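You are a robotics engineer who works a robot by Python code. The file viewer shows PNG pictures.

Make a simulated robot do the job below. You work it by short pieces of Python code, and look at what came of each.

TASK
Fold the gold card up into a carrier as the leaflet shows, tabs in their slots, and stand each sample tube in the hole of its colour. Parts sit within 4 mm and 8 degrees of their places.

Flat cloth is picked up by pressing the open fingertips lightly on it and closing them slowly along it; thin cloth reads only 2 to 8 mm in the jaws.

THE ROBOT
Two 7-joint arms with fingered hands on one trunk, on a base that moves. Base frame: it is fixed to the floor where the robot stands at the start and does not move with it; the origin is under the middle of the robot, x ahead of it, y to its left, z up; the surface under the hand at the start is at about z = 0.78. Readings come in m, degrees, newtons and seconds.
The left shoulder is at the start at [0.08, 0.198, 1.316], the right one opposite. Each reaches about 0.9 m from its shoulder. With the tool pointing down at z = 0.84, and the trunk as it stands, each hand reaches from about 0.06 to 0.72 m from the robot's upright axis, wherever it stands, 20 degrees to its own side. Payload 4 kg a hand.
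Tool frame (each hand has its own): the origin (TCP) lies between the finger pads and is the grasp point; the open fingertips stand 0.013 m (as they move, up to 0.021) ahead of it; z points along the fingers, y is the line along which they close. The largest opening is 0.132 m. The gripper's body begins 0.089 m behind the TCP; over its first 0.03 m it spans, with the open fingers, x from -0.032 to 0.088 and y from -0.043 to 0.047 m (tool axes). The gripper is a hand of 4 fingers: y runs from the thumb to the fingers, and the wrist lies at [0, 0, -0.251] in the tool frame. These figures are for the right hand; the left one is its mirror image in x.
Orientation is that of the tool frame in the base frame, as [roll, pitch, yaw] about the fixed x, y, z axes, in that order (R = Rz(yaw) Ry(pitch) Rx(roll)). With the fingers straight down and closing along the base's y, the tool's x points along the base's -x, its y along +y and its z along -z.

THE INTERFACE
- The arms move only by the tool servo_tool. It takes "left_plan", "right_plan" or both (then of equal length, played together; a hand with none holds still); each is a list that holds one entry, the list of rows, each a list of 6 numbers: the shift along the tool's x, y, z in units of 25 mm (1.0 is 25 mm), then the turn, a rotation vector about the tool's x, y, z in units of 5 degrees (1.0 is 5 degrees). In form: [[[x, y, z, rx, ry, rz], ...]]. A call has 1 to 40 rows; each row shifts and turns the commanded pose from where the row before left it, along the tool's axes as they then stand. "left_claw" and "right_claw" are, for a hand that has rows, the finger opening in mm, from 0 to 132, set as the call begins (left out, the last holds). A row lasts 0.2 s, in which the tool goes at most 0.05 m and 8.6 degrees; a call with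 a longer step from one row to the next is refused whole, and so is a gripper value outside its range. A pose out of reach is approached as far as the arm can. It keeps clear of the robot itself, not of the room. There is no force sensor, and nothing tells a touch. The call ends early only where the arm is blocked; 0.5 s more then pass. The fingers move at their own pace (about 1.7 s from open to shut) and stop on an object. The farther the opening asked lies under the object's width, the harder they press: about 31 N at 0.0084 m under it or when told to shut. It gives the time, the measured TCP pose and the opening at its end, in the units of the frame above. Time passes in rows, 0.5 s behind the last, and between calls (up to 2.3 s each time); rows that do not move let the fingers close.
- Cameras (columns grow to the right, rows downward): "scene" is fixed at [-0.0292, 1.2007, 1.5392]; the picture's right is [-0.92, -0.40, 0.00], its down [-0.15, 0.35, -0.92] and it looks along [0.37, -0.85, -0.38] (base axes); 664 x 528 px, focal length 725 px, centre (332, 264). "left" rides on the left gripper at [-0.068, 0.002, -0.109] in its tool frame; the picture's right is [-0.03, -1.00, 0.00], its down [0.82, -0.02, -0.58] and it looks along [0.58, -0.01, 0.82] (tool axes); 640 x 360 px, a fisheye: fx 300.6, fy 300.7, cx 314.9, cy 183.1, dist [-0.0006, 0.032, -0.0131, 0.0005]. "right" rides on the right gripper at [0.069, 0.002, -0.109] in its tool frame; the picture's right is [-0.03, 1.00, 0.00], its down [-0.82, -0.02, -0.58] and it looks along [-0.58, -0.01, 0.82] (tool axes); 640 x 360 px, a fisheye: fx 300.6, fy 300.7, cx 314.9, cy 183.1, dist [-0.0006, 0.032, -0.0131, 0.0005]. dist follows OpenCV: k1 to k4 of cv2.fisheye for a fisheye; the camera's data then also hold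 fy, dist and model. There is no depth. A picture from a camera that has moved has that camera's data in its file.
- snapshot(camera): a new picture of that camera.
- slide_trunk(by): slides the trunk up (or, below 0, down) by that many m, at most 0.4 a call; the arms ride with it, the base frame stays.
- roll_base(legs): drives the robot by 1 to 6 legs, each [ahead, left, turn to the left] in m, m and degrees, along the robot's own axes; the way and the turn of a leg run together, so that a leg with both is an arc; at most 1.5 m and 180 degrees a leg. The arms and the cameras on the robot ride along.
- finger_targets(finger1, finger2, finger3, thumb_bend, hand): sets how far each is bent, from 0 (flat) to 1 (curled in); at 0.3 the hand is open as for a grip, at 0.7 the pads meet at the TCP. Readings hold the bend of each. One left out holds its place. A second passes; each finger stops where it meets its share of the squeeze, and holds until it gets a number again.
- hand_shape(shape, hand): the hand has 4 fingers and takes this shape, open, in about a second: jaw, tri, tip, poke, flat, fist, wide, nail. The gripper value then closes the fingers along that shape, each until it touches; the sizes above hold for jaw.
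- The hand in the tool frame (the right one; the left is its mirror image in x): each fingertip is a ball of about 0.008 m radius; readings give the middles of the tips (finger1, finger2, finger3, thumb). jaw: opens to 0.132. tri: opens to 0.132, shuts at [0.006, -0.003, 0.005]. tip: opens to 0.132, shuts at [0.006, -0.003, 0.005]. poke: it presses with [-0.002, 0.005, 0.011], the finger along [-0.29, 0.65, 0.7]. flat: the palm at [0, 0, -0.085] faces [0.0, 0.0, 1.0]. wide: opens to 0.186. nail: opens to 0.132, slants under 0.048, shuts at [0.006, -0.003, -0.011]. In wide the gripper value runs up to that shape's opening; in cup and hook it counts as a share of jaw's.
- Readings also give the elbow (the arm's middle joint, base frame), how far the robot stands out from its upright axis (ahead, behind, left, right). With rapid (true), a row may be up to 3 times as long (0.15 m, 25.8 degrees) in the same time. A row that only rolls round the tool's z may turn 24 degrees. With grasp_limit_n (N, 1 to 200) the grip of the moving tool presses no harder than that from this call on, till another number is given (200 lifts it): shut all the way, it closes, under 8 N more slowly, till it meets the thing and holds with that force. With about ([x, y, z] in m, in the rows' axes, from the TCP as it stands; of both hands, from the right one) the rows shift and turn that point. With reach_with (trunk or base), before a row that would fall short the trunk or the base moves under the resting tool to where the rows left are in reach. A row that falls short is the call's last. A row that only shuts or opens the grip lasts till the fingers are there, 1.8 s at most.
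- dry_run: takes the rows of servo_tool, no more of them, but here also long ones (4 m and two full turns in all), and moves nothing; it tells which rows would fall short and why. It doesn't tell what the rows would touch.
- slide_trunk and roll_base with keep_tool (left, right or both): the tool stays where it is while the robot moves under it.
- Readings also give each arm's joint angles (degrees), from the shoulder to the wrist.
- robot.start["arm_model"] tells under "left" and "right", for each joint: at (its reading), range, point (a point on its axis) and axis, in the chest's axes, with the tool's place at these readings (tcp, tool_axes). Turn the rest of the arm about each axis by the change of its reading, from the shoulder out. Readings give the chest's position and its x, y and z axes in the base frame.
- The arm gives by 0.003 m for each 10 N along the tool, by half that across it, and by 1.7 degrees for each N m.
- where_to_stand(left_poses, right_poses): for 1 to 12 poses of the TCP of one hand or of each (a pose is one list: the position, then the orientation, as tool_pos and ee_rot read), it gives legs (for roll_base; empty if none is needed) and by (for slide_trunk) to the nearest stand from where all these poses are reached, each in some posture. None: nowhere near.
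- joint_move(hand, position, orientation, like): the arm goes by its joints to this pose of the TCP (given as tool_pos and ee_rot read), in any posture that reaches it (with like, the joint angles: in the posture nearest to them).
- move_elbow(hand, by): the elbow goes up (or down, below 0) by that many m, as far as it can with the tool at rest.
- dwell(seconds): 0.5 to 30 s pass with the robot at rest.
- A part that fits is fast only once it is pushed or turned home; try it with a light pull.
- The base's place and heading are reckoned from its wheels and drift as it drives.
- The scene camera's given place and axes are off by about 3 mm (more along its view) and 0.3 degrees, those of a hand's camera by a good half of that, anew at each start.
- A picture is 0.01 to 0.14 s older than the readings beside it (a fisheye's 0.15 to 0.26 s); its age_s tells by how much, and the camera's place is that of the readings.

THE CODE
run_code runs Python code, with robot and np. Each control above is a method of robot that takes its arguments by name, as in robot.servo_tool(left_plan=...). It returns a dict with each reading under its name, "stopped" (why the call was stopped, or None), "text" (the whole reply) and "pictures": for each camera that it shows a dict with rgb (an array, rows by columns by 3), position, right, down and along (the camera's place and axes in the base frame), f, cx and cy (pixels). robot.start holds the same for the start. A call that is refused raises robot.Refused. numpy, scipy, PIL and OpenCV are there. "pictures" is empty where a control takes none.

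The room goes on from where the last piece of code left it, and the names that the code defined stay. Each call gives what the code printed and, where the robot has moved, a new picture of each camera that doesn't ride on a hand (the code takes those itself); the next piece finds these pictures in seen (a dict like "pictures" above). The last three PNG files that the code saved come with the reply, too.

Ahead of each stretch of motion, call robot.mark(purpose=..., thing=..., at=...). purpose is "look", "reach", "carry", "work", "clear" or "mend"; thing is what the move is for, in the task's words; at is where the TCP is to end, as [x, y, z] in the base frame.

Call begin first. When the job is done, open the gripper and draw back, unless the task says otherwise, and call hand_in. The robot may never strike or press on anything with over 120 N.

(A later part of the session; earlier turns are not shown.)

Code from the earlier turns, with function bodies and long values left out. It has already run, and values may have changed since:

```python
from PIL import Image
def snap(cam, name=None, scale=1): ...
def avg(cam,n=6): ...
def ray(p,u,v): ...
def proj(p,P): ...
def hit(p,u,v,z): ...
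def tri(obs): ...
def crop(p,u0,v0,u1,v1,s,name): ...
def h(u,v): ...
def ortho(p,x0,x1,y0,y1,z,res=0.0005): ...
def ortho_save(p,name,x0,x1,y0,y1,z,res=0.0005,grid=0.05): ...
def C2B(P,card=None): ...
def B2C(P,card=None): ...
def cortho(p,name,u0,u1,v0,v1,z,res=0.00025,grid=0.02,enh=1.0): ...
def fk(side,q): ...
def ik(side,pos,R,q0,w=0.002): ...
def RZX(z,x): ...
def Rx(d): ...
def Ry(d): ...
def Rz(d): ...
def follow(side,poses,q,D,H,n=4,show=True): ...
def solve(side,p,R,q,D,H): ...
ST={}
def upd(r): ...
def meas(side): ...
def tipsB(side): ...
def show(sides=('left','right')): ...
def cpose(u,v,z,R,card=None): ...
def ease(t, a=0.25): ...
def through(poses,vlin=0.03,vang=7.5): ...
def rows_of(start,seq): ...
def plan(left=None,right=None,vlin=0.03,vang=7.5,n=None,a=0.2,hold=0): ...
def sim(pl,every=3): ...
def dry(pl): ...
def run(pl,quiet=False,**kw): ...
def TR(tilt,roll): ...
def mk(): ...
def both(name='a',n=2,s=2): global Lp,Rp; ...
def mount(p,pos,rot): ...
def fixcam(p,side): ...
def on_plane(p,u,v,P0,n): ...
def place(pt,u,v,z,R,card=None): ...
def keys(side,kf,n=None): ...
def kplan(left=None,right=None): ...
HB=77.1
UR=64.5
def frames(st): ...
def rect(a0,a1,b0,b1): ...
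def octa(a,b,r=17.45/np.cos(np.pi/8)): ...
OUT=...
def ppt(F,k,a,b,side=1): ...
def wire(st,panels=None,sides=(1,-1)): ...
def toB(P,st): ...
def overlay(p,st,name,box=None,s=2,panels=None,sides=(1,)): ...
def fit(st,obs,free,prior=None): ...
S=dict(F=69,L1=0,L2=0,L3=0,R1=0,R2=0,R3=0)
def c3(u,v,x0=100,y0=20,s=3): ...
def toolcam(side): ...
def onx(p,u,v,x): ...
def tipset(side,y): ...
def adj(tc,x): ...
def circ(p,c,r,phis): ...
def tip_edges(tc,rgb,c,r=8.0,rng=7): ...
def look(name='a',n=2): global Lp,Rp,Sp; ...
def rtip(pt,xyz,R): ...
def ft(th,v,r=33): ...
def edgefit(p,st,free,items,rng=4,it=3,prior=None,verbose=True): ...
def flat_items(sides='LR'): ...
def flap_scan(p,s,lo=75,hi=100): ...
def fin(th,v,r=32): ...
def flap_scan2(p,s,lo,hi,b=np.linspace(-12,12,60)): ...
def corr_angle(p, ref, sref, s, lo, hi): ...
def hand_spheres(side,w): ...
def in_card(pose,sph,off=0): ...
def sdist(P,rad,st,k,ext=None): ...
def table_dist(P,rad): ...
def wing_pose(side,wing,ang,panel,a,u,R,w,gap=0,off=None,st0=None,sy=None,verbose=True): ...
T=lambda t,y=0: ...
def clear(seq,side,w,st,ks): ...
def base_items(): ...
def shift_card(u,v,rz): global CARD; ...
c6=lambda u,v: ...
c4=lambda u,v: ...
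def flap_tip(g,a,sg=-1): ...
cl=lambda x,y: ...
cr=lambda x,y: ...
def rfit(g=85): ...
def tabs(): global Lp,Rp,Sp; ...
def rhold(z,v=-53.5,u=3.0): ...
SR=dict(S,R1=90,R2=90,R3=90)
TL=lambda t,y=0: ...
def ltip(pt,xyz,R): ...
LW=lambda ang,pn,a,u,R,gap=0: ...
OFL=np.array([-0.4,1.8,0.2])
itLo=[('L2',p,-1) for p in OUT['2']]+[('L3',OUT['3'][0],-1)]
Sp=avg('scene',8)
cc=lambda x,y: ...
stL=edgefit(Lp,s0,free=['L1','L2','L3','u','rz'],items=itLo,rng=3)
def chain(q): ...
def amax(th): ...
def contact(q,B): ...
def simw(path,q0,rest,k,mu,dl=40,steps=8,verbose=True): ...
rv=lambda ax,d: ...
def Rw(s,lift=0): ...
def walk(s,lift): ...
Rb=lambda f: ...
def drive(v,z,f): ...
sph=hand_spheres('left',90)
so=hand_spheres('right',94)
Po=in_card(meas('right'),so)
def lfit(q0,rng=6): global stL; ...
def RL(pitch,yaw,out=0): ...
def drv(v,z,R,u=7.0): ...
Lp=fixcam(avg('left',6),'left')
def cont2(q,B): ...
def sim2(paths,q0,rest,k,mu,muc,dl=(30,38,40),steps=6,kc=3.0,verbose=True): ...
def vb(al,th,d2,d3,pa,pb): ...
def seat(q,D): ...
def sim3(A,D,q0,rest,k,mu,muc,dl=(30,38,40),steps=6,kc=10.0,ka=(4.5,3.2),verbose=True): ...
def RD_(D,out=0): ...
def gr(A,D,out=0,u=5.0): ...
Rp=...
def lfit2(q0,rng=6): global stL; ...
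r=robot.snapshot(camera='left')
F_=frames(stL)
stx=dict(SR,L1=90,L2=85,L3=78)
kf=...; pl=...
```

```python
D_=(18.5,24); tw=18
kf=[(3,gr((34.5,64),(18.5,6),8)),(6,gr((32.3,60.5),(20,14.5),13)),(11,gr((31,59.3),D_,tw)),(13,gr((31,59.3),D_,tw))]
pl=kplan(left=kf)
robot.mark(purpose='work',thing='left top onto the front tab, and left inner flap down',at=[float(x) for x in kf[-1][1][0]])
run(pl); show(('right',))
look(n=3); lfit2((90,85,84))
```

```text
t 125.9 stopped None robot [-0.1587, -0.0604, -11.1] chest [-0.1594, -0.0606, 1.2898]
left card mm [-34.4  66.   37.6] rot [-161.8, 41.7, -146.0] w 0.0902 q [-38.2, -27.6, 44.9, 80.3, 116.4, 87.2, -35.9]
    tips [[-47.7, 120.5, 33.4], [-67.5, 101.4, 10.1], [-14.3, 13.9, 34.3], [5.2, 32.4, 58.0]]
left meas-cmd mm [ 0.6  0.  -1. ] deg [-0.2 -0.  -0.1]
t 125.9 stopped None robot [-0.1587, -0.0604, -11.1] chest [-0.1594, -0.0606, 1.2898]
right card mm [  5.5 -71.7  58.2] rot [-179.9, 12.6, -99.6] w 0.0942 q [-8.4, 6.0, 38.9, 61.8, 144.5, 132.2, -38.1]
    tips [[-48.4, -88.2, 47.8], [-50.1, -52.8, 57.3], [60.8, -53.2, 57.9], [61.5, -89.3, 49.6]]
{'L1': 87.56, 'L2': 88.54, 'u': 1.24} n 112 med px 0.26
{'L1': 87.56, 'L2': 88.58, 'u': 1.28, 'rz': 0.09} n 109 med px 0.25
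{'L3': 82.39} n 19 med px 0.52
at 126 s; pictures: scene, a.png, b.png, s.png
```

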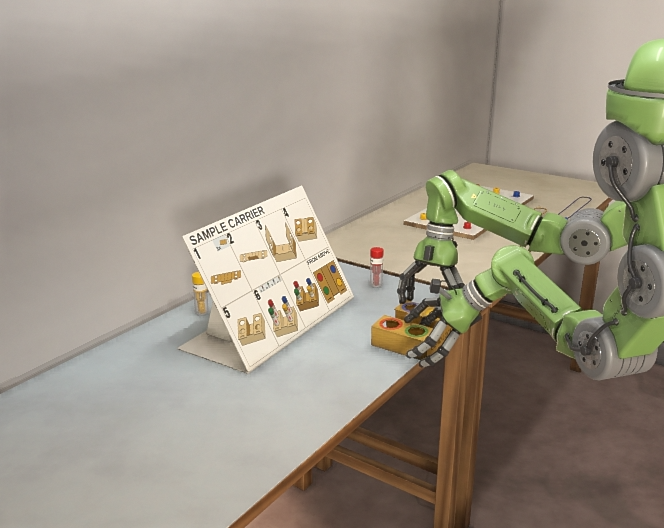

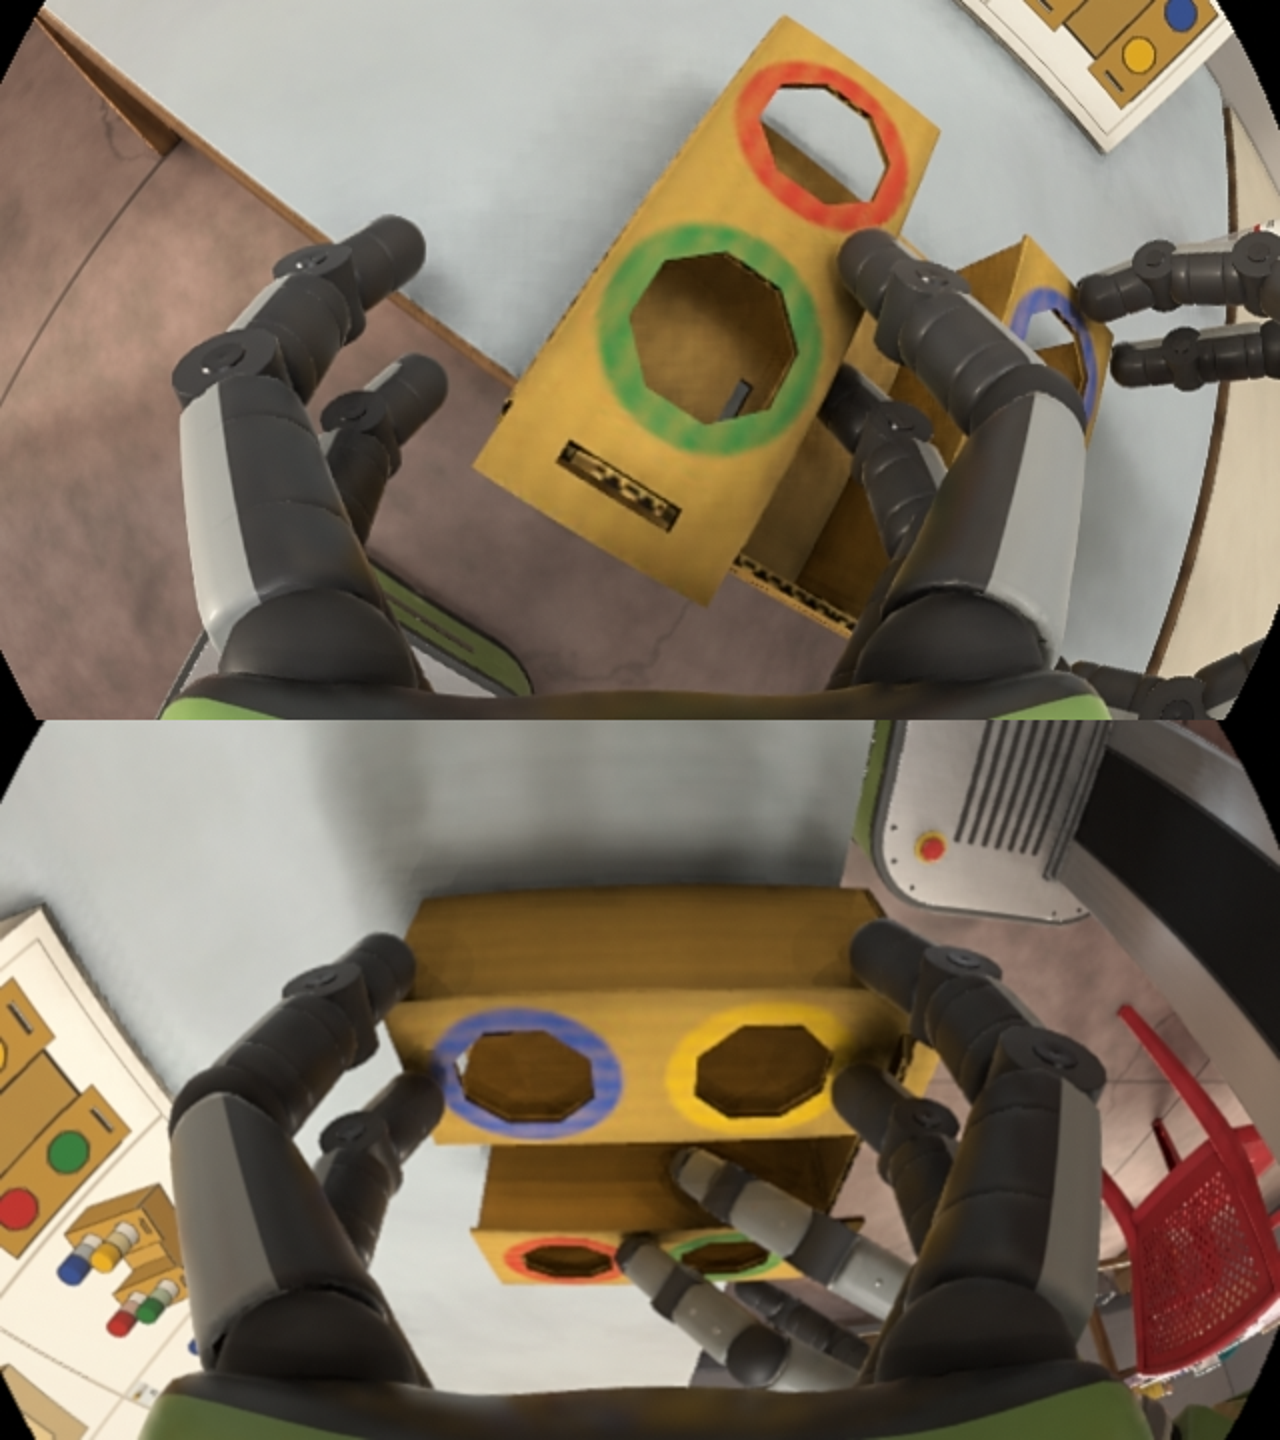

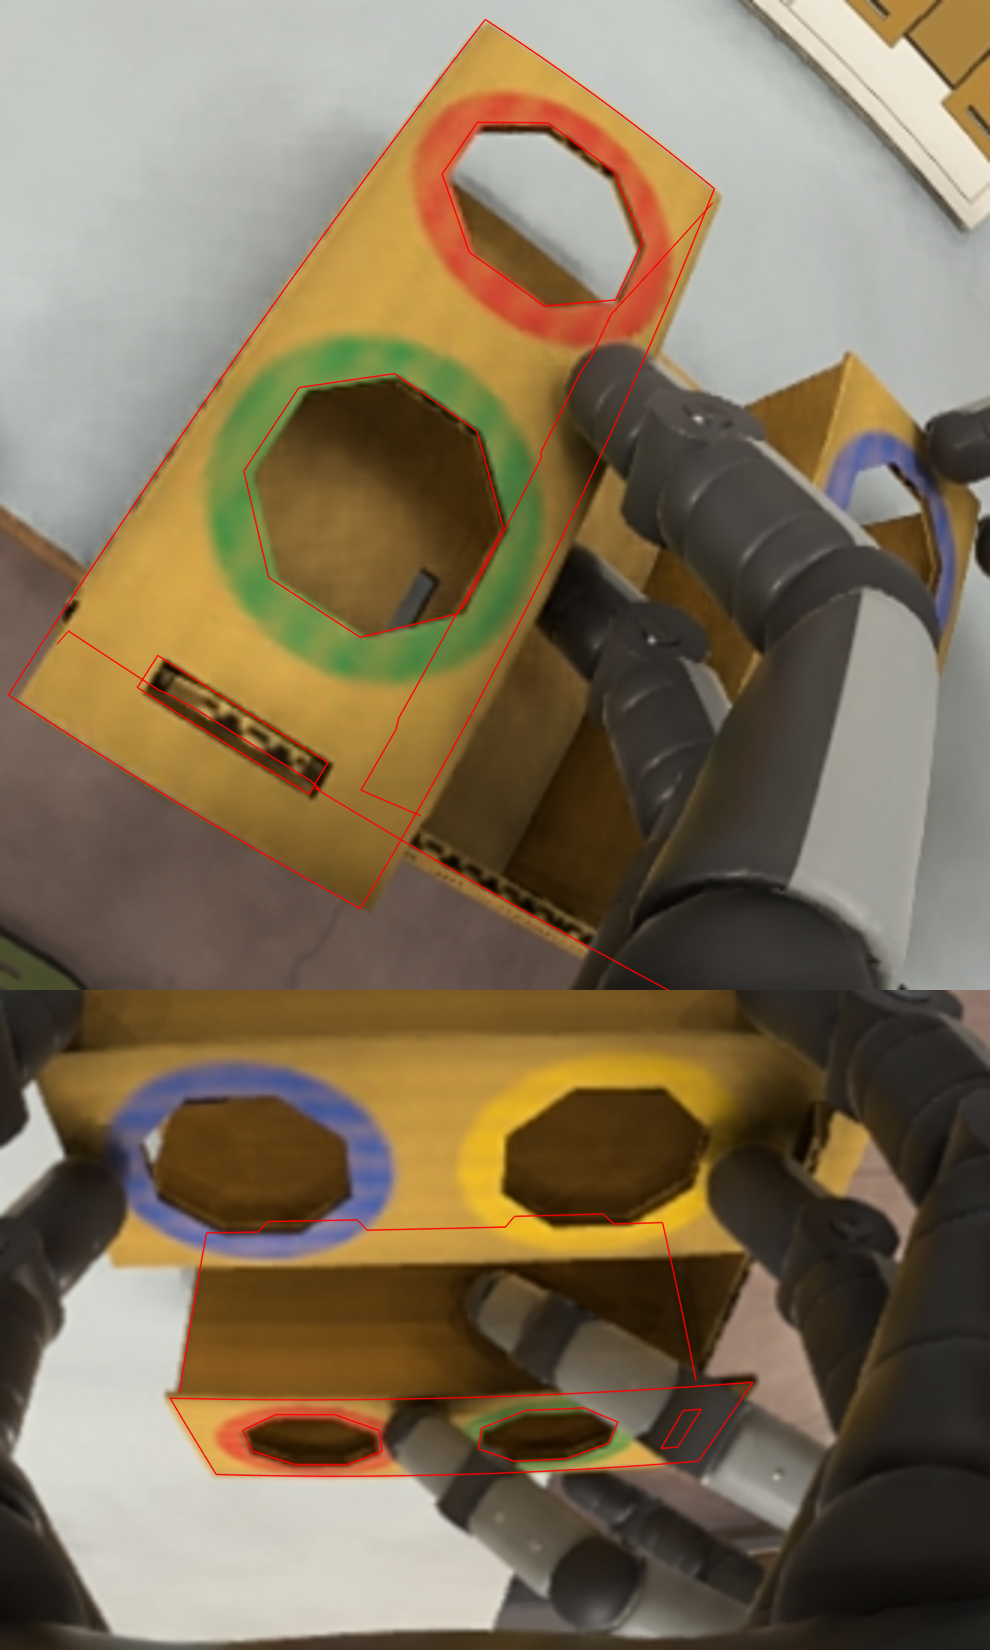

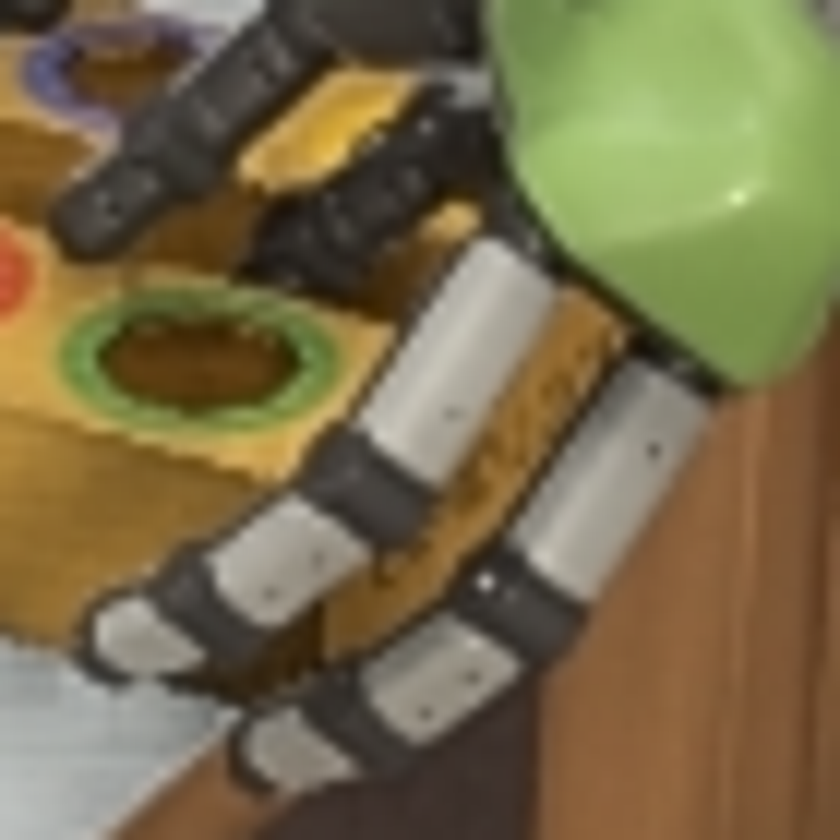

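```python
def ltabs():
    global Lp,Rp,Sp
    Lp=fixcam(avg('left',8),'left'); Rp=fixcam(avg('right',4),'right')
    q=dict(Lp); q['rgb']=np.clip((Lp['rgb'].astype(float)/255)**0.7*255*1.15,0,255).astype(np.uint8)
    a=cortho(q,None,-0.04,0.04,-0.005,0.06,0.00265,res=0.0001,grid=0.01,enh=1.0)
    b=np.array(Image.fromarray(q['rgb']).crop((310,110,440,240)).resize((800,800),Image.BICUBIC))
    Image.fromarray(np.hstack([a[:800],b])).save('b.png')
    s=edgefit(Lp,dict(SR,u=1.2,v=1.5,L1=88,L2=89,L3=88),free=['L1','L2','u'],items=itLo[:4],rng=4); print('top',s['L1']+s['L2'])
ltabs()
```

```text
{'L1': 87.55, 'L2': 88.66, 'u': 1.24} n 113 med px 0.27
top 176.20999999999998
at 126 s; pictures: b.png
```

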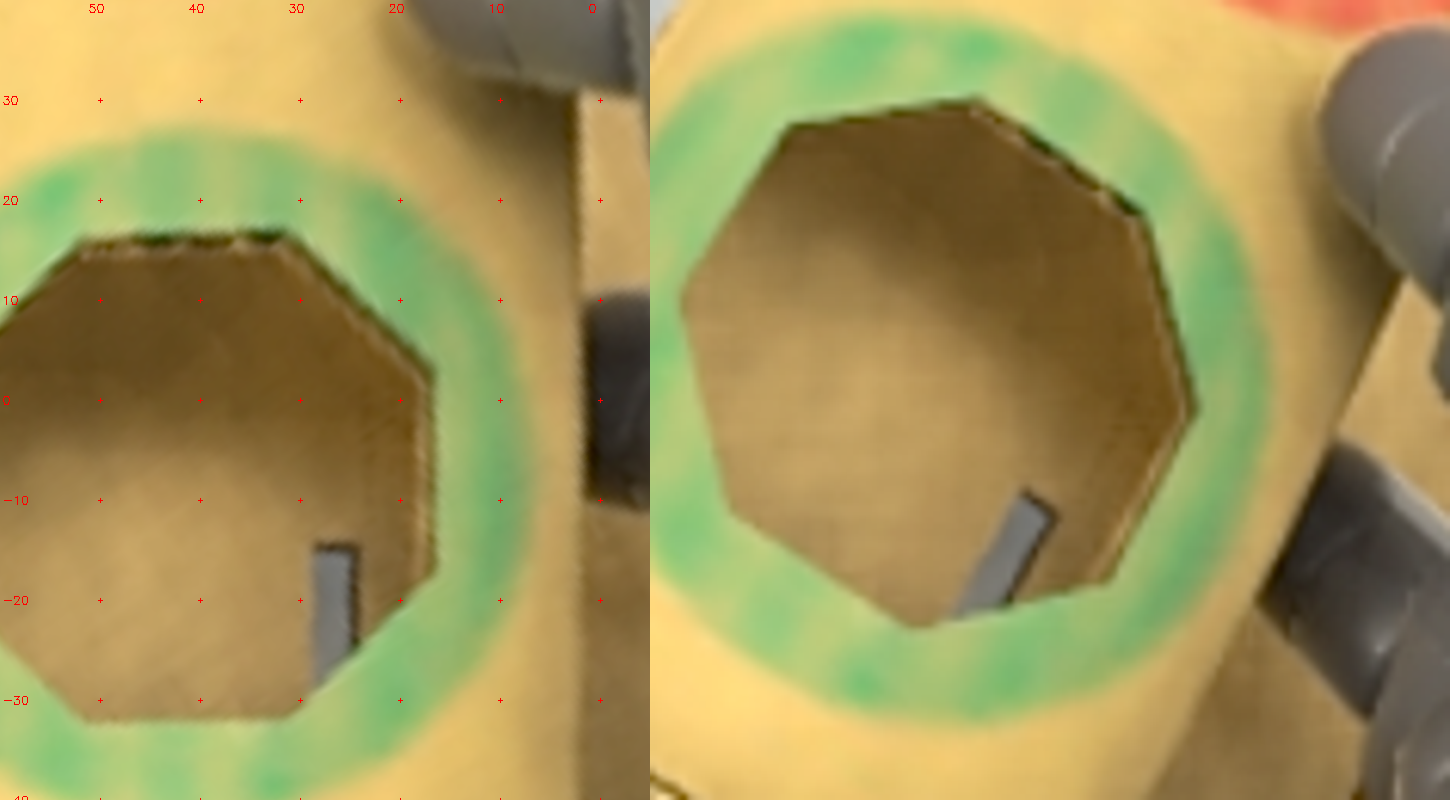

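```python
kf=[(2,gr((32.5,57.8),D_,tw)),(7,gr((36,56.5),D_,tw)),(9,gr((36,56.5),D_,tw))]
pl=kplan(left=kf)
robot.mark(purpose='work',thing='left inner flap: tabs into the base slots',at=[float(x) for x in kf[-1][1][0]])
run(pl); ltabs()
```

```text
t 128.2 stopped None robot [-0.1587, -0.0604, -11.1] chest [-0.1591, -0.061, 1.2898]
left card mm [-33.6  70.5  36.5] rot [-161.7, 41.9, -146.0] w 0.0902 q [-37.5, -28.2, 44.6, 80.8, 117.0, 86.0, -35.8]
    tips [[-46.9, 125.0, 32.3], [-66.6, 105.9, 9.0], [-13.1, 18.0, 33.7], [6.4, 36.3, 58.1]]
left meas-cmd mm [ 1.3 -0.5  0.7] deg [-0.1 -0.2 -0.2]
{'L1': 86.3, 'L2': 88.81, 'u': 1.96} n 88 med px 0.33
top 175.11
at 128 s; pictures: scene, b.png
```

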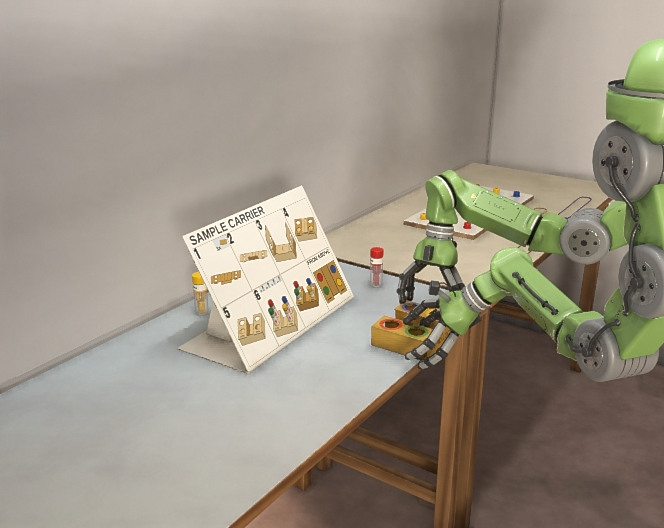

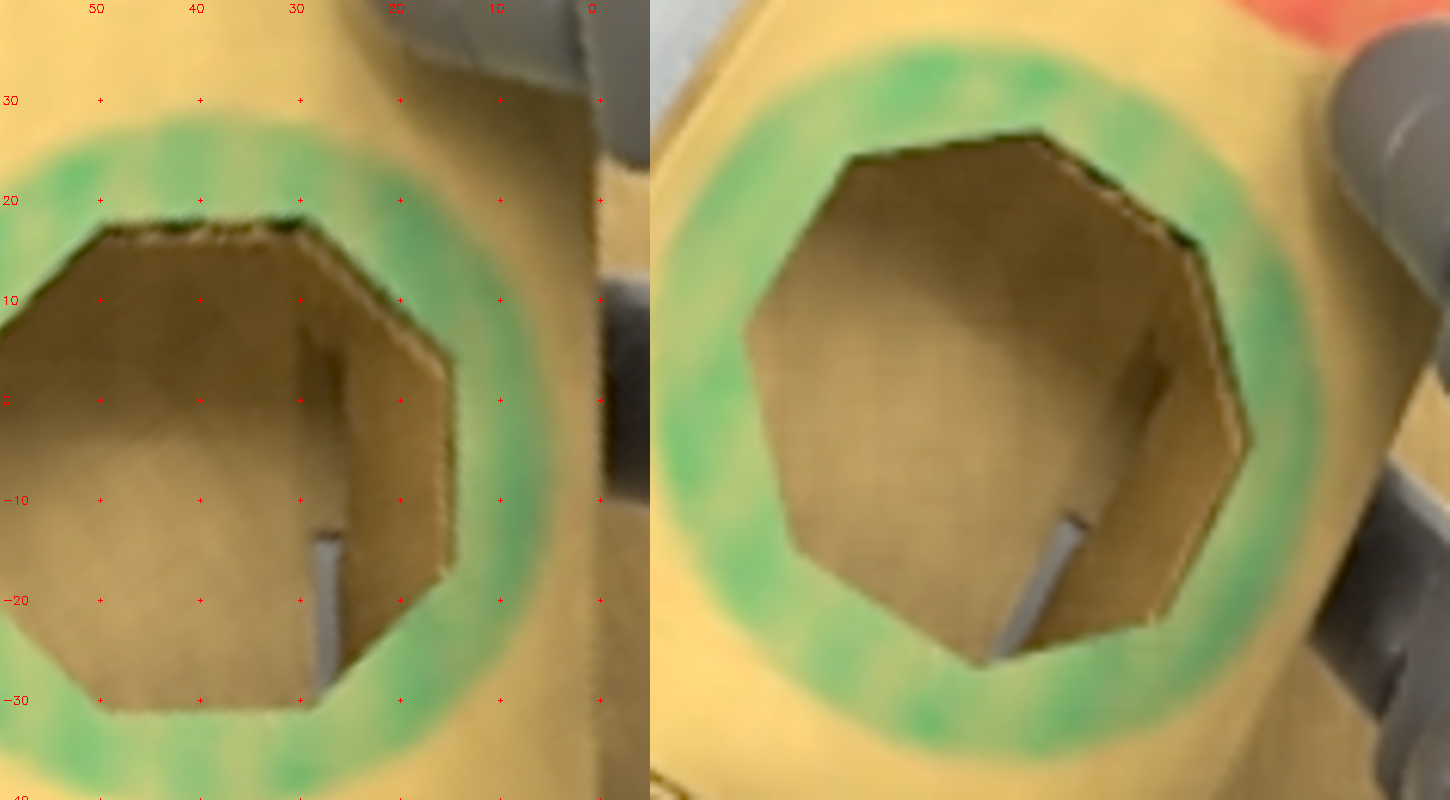

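```python
kf=[(2,gr((36.6,56.0),D_,tw)),(5,gr((36.2,52.0),D_,tw)),(7,gr((36.2,52.0),D_,tw))]
pl=kplan(left=kf)
run(pl); ltabs()
```

```text
t 130.0 stopped None robot [-0.1587, -0.0604, -11.1] chest [-0.1598, -0.061, 1.2899]
left card mm [-32.9  69.6  33.8] rot [-161.2, 42.0, -145.9] w 0.0899 q [-37.5, -28.1, 44.1, 80.7, 117.3, 85.1, -35.0]
    tips [[-46.0, 124.1, 29.4], [-65.6, 105.1, 5.9], [-12.6, 17.0, 31.3], [6.8, 34.9, 55.6]]
left meas-cmd mm [ 2.  -1.6  2.5] deg [-0.3 -0.5 -0.4]
{'L1': 87.05, 'L2': 91.25, 'u': 2.37} n 79 med px 0.25
top 178.3
at 130 s; pictures: scene, b.png
```

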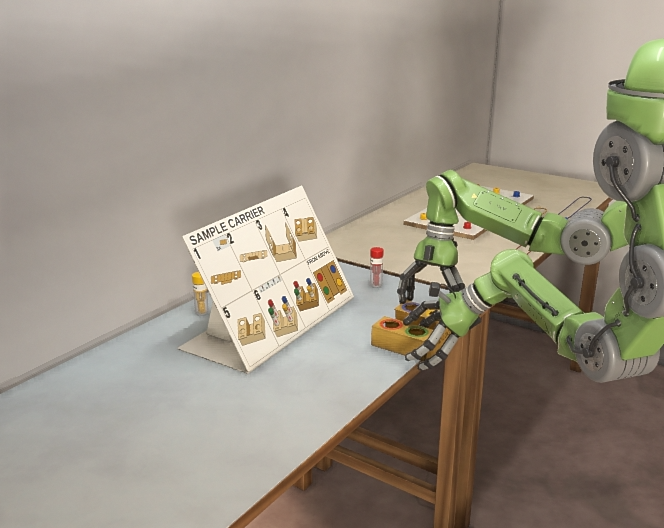

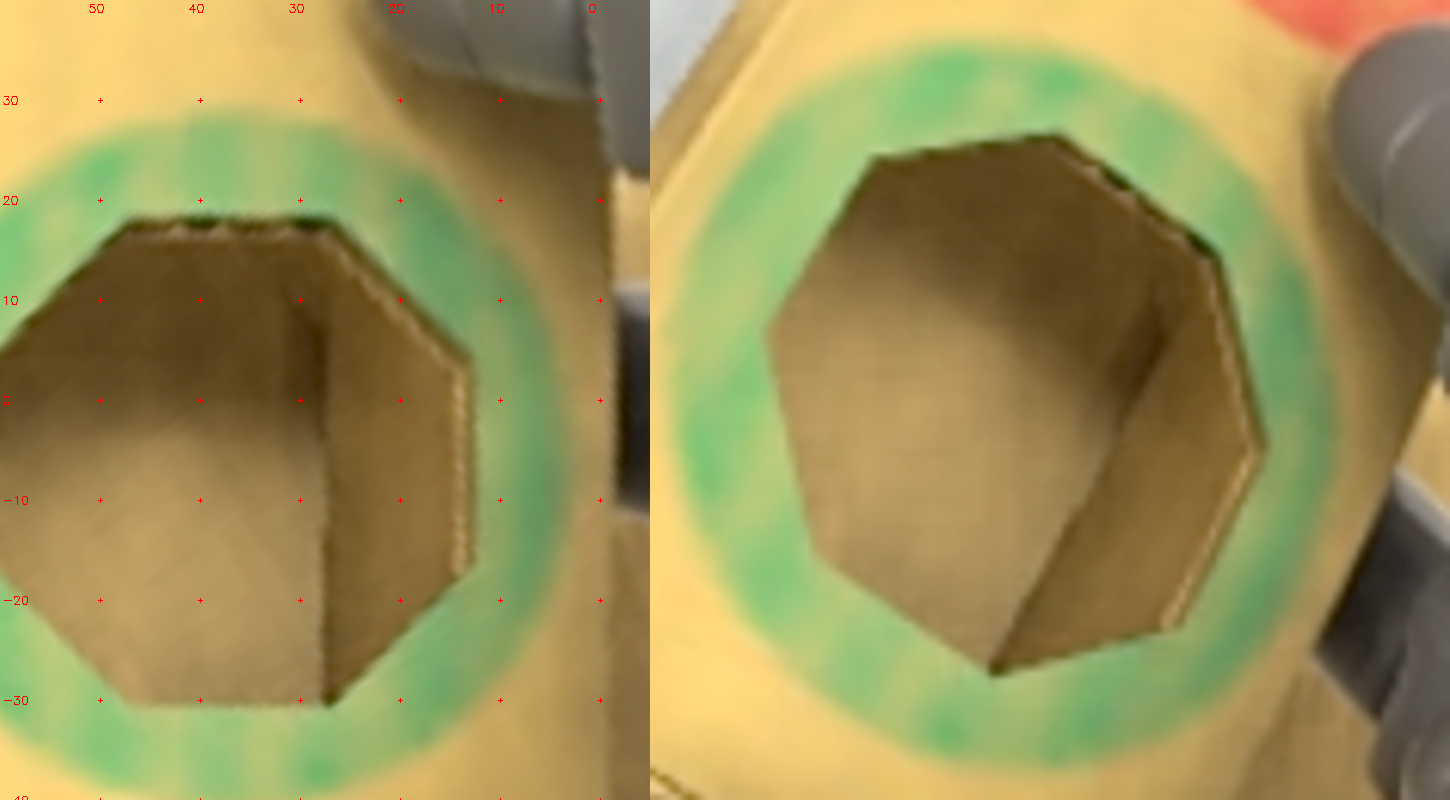

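```python
kf=[(2,gr((33.5,50.5),D_,tw)),(4,gr((32.5,47.0),D_,tw)),(5,gr((32.5,47.0),D_,tw))]
pl=kplan(left=kf)
robot.mark(purpose='work',thing='left top of the card: press it home',at=[float(x) for x in kf[-1][1][0]])
run(pl); ltabs()
print({k:v for k,v in ST.items() if 'stand' in k or 'out' in k or 'trunk' in k or 'elbow' in k})
```

```text
t 131.5 stopped None robot [-0.1587, -0.0603, -11.1] chest [-0.1603, -0.059, 1.2903]
left card mm [-34.8  66.9  32.9] rot [-160.0, 41.9, -144.6] w 0.0887 q [-38.0, -27.5, 43.4, 80.3, 116.8, 84.4, -33.1]
    tips [[-48.3, 121.2, 27.7], [-67.5, 101.7, 4.3], [-14.1, 15.9, 29.5], [4.2, 35.9, 55.9]]
left meas-cmd mm [ 0.1 -0.6  6.6] deg [-1.  -1.1  0.1]
{'L1': 87.39, 'L2': 91.35, 'u': -0.14} n 79 med px 0.35
top 178.74
{'left_elbow': [-0.0375, 0.1159, 0.992], 'right_elbow': [0.042, -0.2799, 1.0287], 'trunk travel left (down, up)': [-0.7, 0.14], 'stands out': [0.614, 0.275, 0.326, 0.275], "left joints allow a turn about the tool's z of": [160.0, -210.0], "right joints allow a turn about the tool's z of": [210.0, -140.0]}
at 131 s; pictures: scene, b.png
```

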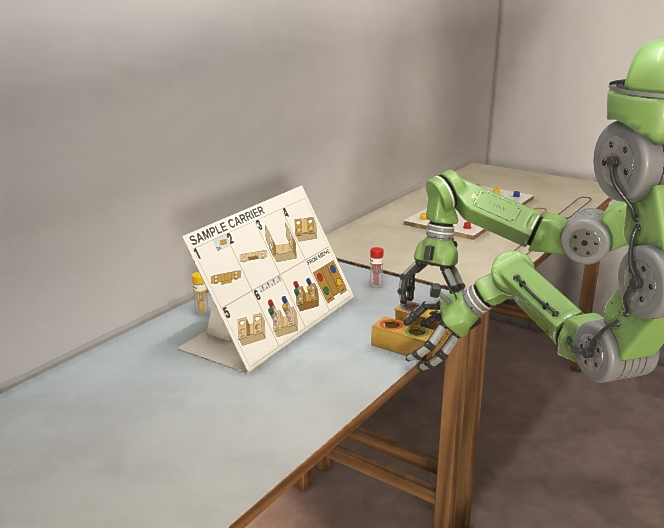

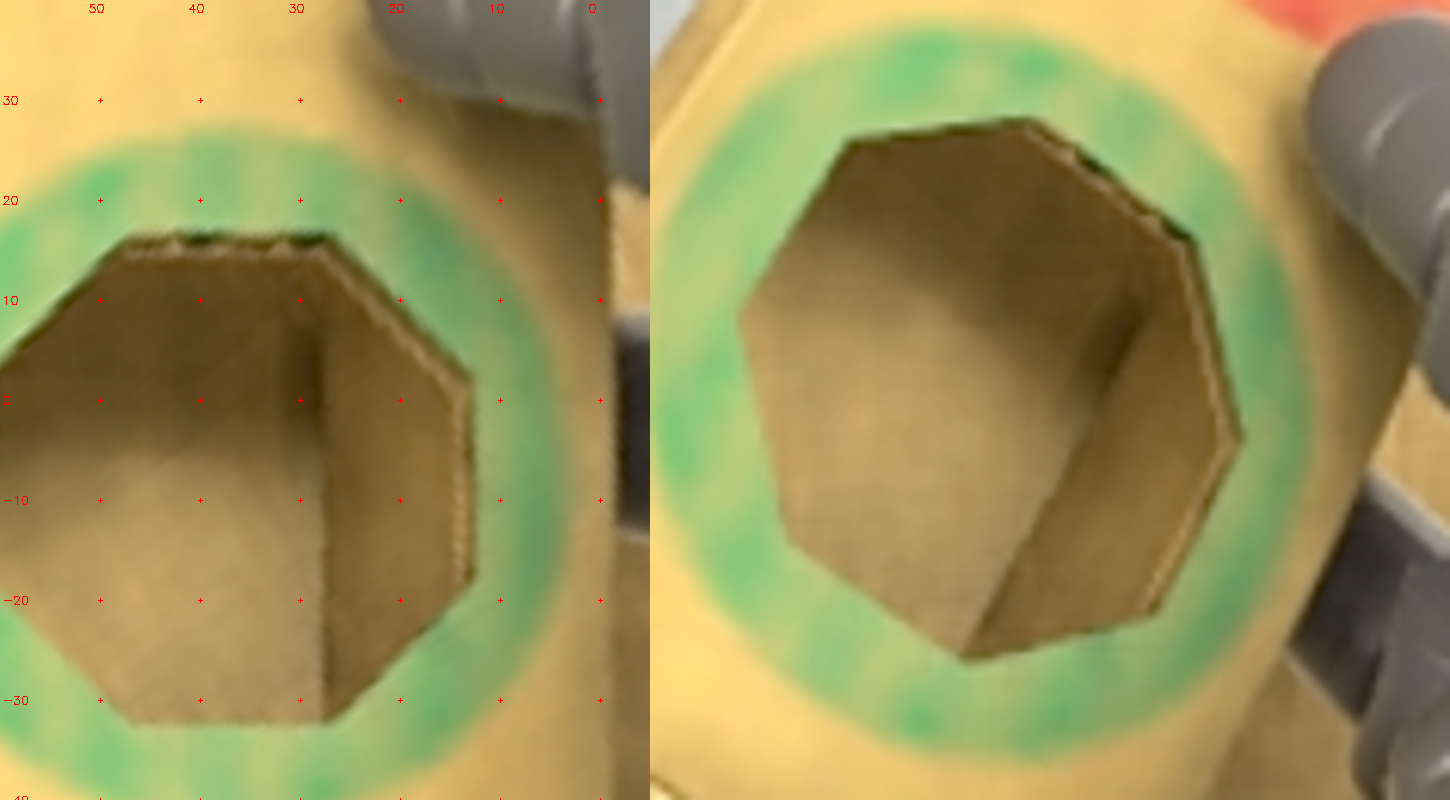

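```python
RDL=TR(0,180)
def RLz(p,y,o=0): return RL(p,y,o)
kl=[(2,gr((29.5,57),D_,tw)),(5,gr((28,105),(20,18),12)),(9,cpose(-60,50,112,RL(20,78,5))),(16,cpose(-115,10,100,RL(3,130,0))),(22,cpose(-124,1,66,RL(0,172,0))),(24,cpose(-122,1,48,RL(0,180,0))),(25,cpose(-122,1,48,RL(0,180,0)))]
kr=[(3,rhold(66,-55)),(7,cpose(5,-105,125,Rx(8)@TR(3,-72))),(20,cpose(40,-205,200,TR(14,0))),(25,cpose(40,-205,200,TR(14,0)))]
pl=kplan(left=kl,right=kr); sim(pl,4); dry(pl)
SF=dict(S,R1=90,R2=90,R3=90,L1=90,L2=90,L3=90)
for s_,w in (('left',90),('right',94)):
    sp=hand_spheres(s_,w); print(s_,' '.join('%.0f'%min([table_dist(in_card(p,sp),sp[:,3]).min()]+[sdist(in_card(p,sp,OFL),sp[:,3],SF,k,(0,50,-HB,HB) if k=='F' else None).min() for k in ('F','L1','L2','L3','R1','R2','R3')]) for p in pl[s_]))
print([int((np.linalg.norm(in_card(p,sph)[:,None]-in_card(q,so)[None],axis=2)-sph[:,3][:,None]-so[:,3][None]).min()) for p,q in zip(pl['left'],pl['right'])])
print(kr[-1][1][0])
```

```text
TOO FAST left 22.66288225125357 12.22760427392053
left 0 [-38. -26.  43.  79. 116.  86. -35.] 0.0 0.0
left 4 [-33. -25.  54.  82. 121. 109. -58.] 0.0 0.0
left 8 [-34. -11.  65.  55. 100. 146. -44.] 0.0 0.0
left 12 [-32. -12.  68.  55. 104. 155. -17.] 0.0 0.0
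left 16 [-31. -15.  63.  65. 114. 154.  14.] 0.0 0.0
left 20 [-32. -15.  56.  71. 121. 147.  51.] 0.0 0.0
left 24 [-32. -14.  50.  72. 126. 140.  69.] 0.0 0.0
right 0 [ -8.   6.  38.  61. 145. 131. -38.] 0.0 0.0
right 4 [ -7.   4.  46.  62. 136. 141. -38.] 0.0 0.0
right 8 [ -5.   1.  54.  64. 128. 148. -24.] 0.0 0.0
right 12 [ -1.   0.  57.  67. 125. 149.  -0.] 0.0 0.0
right 16 [  1.   2.  58.  67. 122. 148.  21.] 0.0 0.0
right 20 [  2.   3.  58.  66. 121. 148.  27.] 0.0 0.0
right 24 [  2.   3.  58.  66. 121. 148.  27.] 0.0 0.0
25 rows; every row is in reach
left fingertips at the last pose, as now bent (base frame): [[0.215, -0.194, 0.823], [0.25, -0.2, 0.823], [0.268, -0.097, 0.822], [0.231, -0.09, 0.823]]
right fingertips at the last pose, as now bent (base frame): [[0.359, -0.318, 0.971], [0.393, -0.323, 0.98], [0.375, -0.43, 0.981], [0.34, -0.426, 0.972]]
left -6 1 4 10 17 23 34 45 49 50 50 48 47 42 37 33 30 27 25 21 18 17 17 18 18
right -7 2 11 20 35 51 63 72 81 91 100 109 117 125 132 139 144 149 152 153 153 153 153 153 153
[35, 33, 34, 38, 43, 45, 49, 50, 48, 55, 63, 73, 83, 91, 102, 113, 122, 130, 134, 136, 137, 139, 138, 138, 138]
[ 0.3658 -0.3753  0.98  ]
at 131 s; pictures: scene
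```

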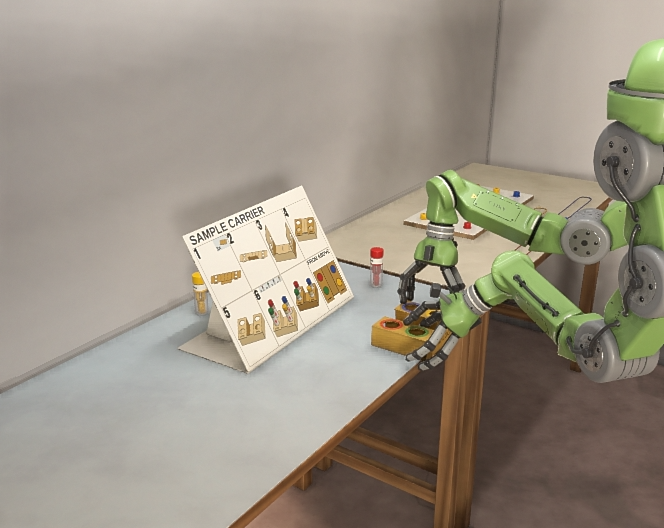

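```python
kl=[(2,gr((29.5,57),D_,tw)),(5,gr((28,105),(20,19),13)),(11,cpose(-60,50,112,RL(20,78,5))),(19,cpose(-113,10,100,RL(5,130,0))),(25,cpose(-123,1,68,RL(0,171,0))),(28,cpose(-120,1,48,RL(0,180,0))),(29,cpose(-120,1,48,RL(0,180,0)))]
kr=[(3,rhold(66,-55)),(7,cpose(5,-105,125,Rx(8)@TR(3,-72))),(21,cpose(40,-205,200,TR(14,0))),(29,cpose(40,-205,200,TR(14,0)))]
pl=kplan(left=kl,right=kr)
robot.mark(purpose='clear',thing='folded carrier: let go, and come round to its front',at=[float(x) for x in kl[-1][1][0]])
run(pl); look(n=5)
Rp1=Rp; Lp1=Lp; Sp1=Sp
```

```text
t 138.2 stopped None robot [-0.1587, -0.0604, -11.1] chest [-0.1559, -0.0613, 1.309]
left card mm [-119.2    1.5   49.4] rot [179.6, 0.0, -9.6] w 0.0892 q [-31.4, -9.2, 37.7, 80.9, 126.2, 140.2, 68.9]
    tips [[-137.2, -51.5, 44.4], [-101.2, -51.0, 45.2], [-101.8, 54.9, 43.9], [-137.2, 54.6, 44.1]]
right card mm [  40.4 -204.4  202.4] rot [179.9, 14.3, 170.5] w 0.0932 q [1.4, 6.0, 44.7, 77.9, 117.7, 151.6, 24.3]
    tips [[24.1, -150.5, 191.7], [59.7, -150.1, 202.2], [59.1, -259.7, 201.2], [23.3, -260.4, 193.1]]
left meas-cmd mm [0.8 0.5 1.4] deg [-0.4  0.   0. ]
right meas-cmd mm [0.4 0.6 2.4] deg [ 0.1 -0.3  0.1]
at 138 s; pictures: scene, a.png
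```

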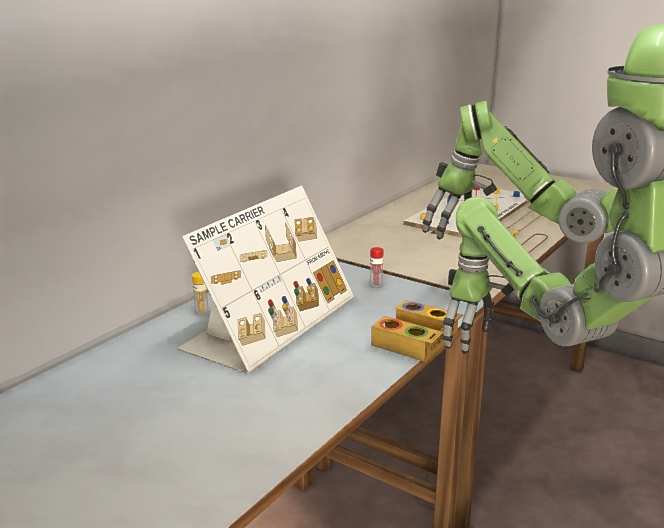

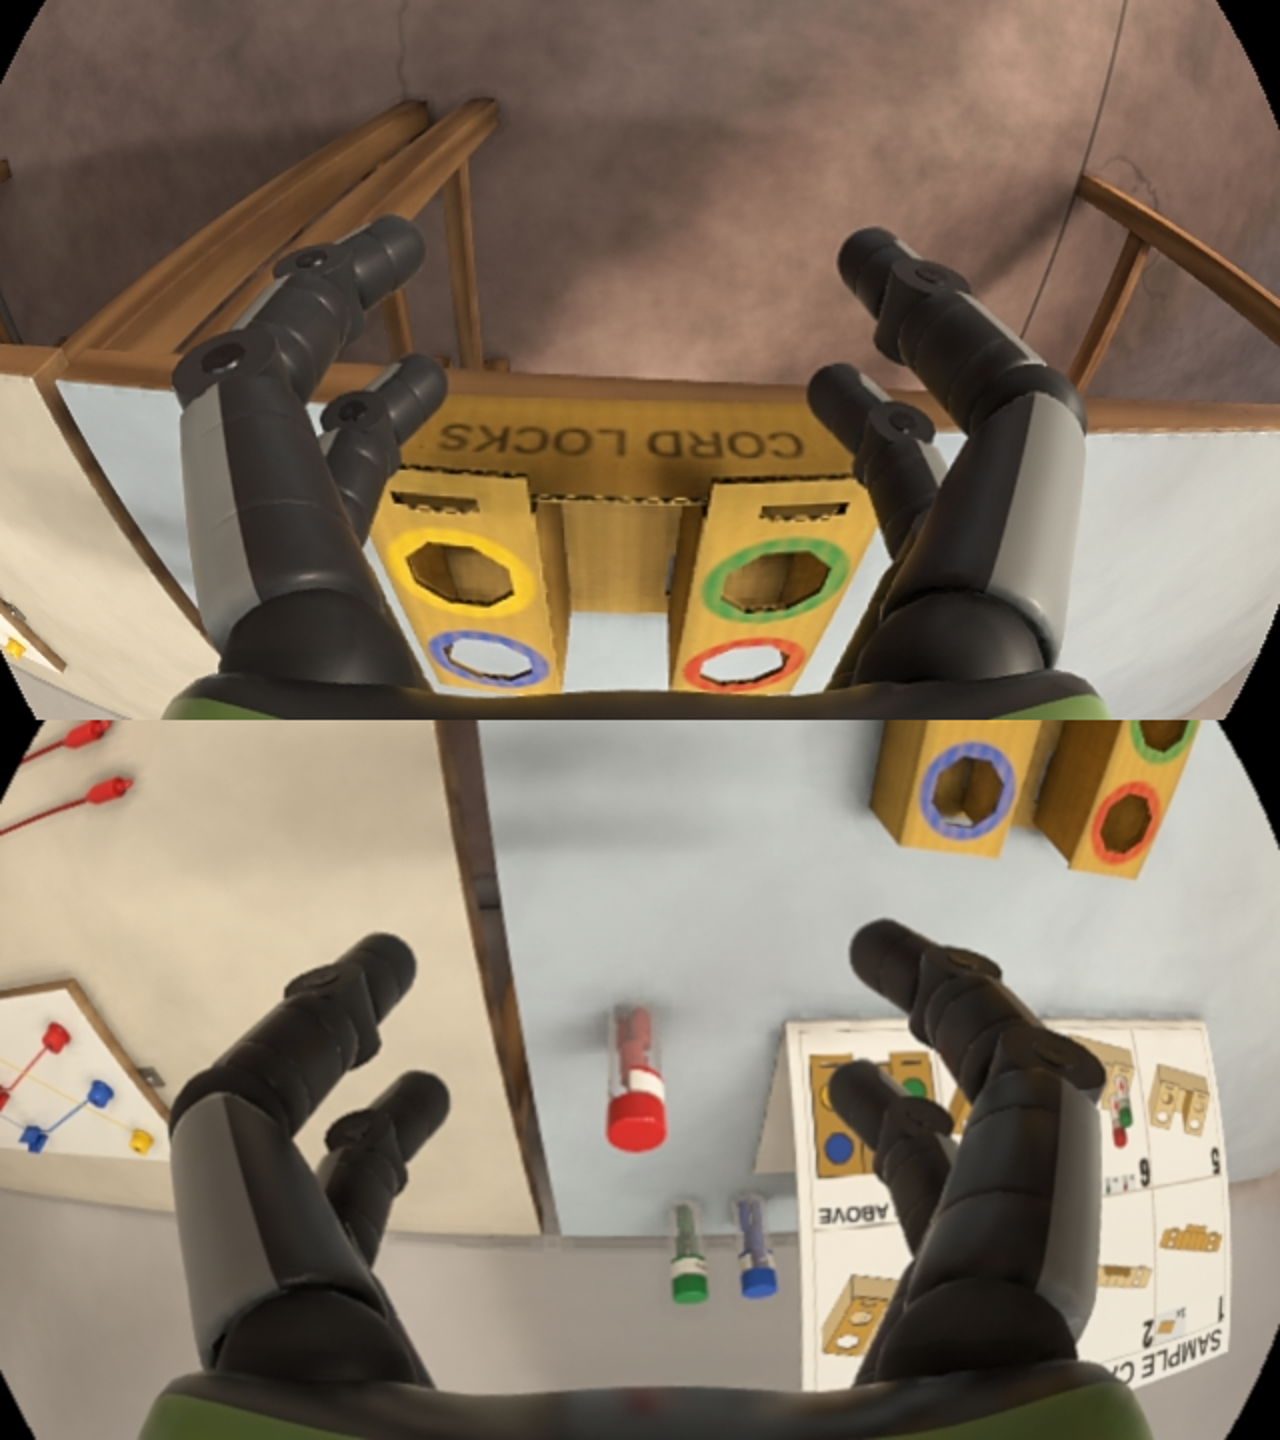

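```python
itA=[(s+'2',p,-1) for s in 'LR' for p in OUT['2']]+[('base',[(-22,UR),(22,UR)],1)]+[(s+'3',[(0,62),(43,59),(43,46)],-1) for s in 'LR']+[('F',[(0,-50),(0,50)],-1)]
sA=edgefit(Lp1,dict(SF,u=0.5,v=1.5,L1=88,L2=90,R1=89,R2=89),free=['u','v','rz','L1','L2','R1','R2','L3','R3'],items=itA,rng=3)
overlay(Lp1,sA,'b',(180,185,450,355),6,panels=['L2','R2','L3','R3','F'],sides=(-1,))
crop(Lp1,230,225,390,350,9,'c')
crop(Rp1,260,120,420,310,7,'d')
```

```text
{'u': 0.97, 'v': -1.68, 'rz': -0.18, 'L1': 86.59, 'L2': 91.75, 'R1': 89.58, 'R2': 87.96, 'L3': 90.51, 'R3': 88.85} n 300 med px 0.31
at 138 s; pictures: b.png, c.png, d.png
```

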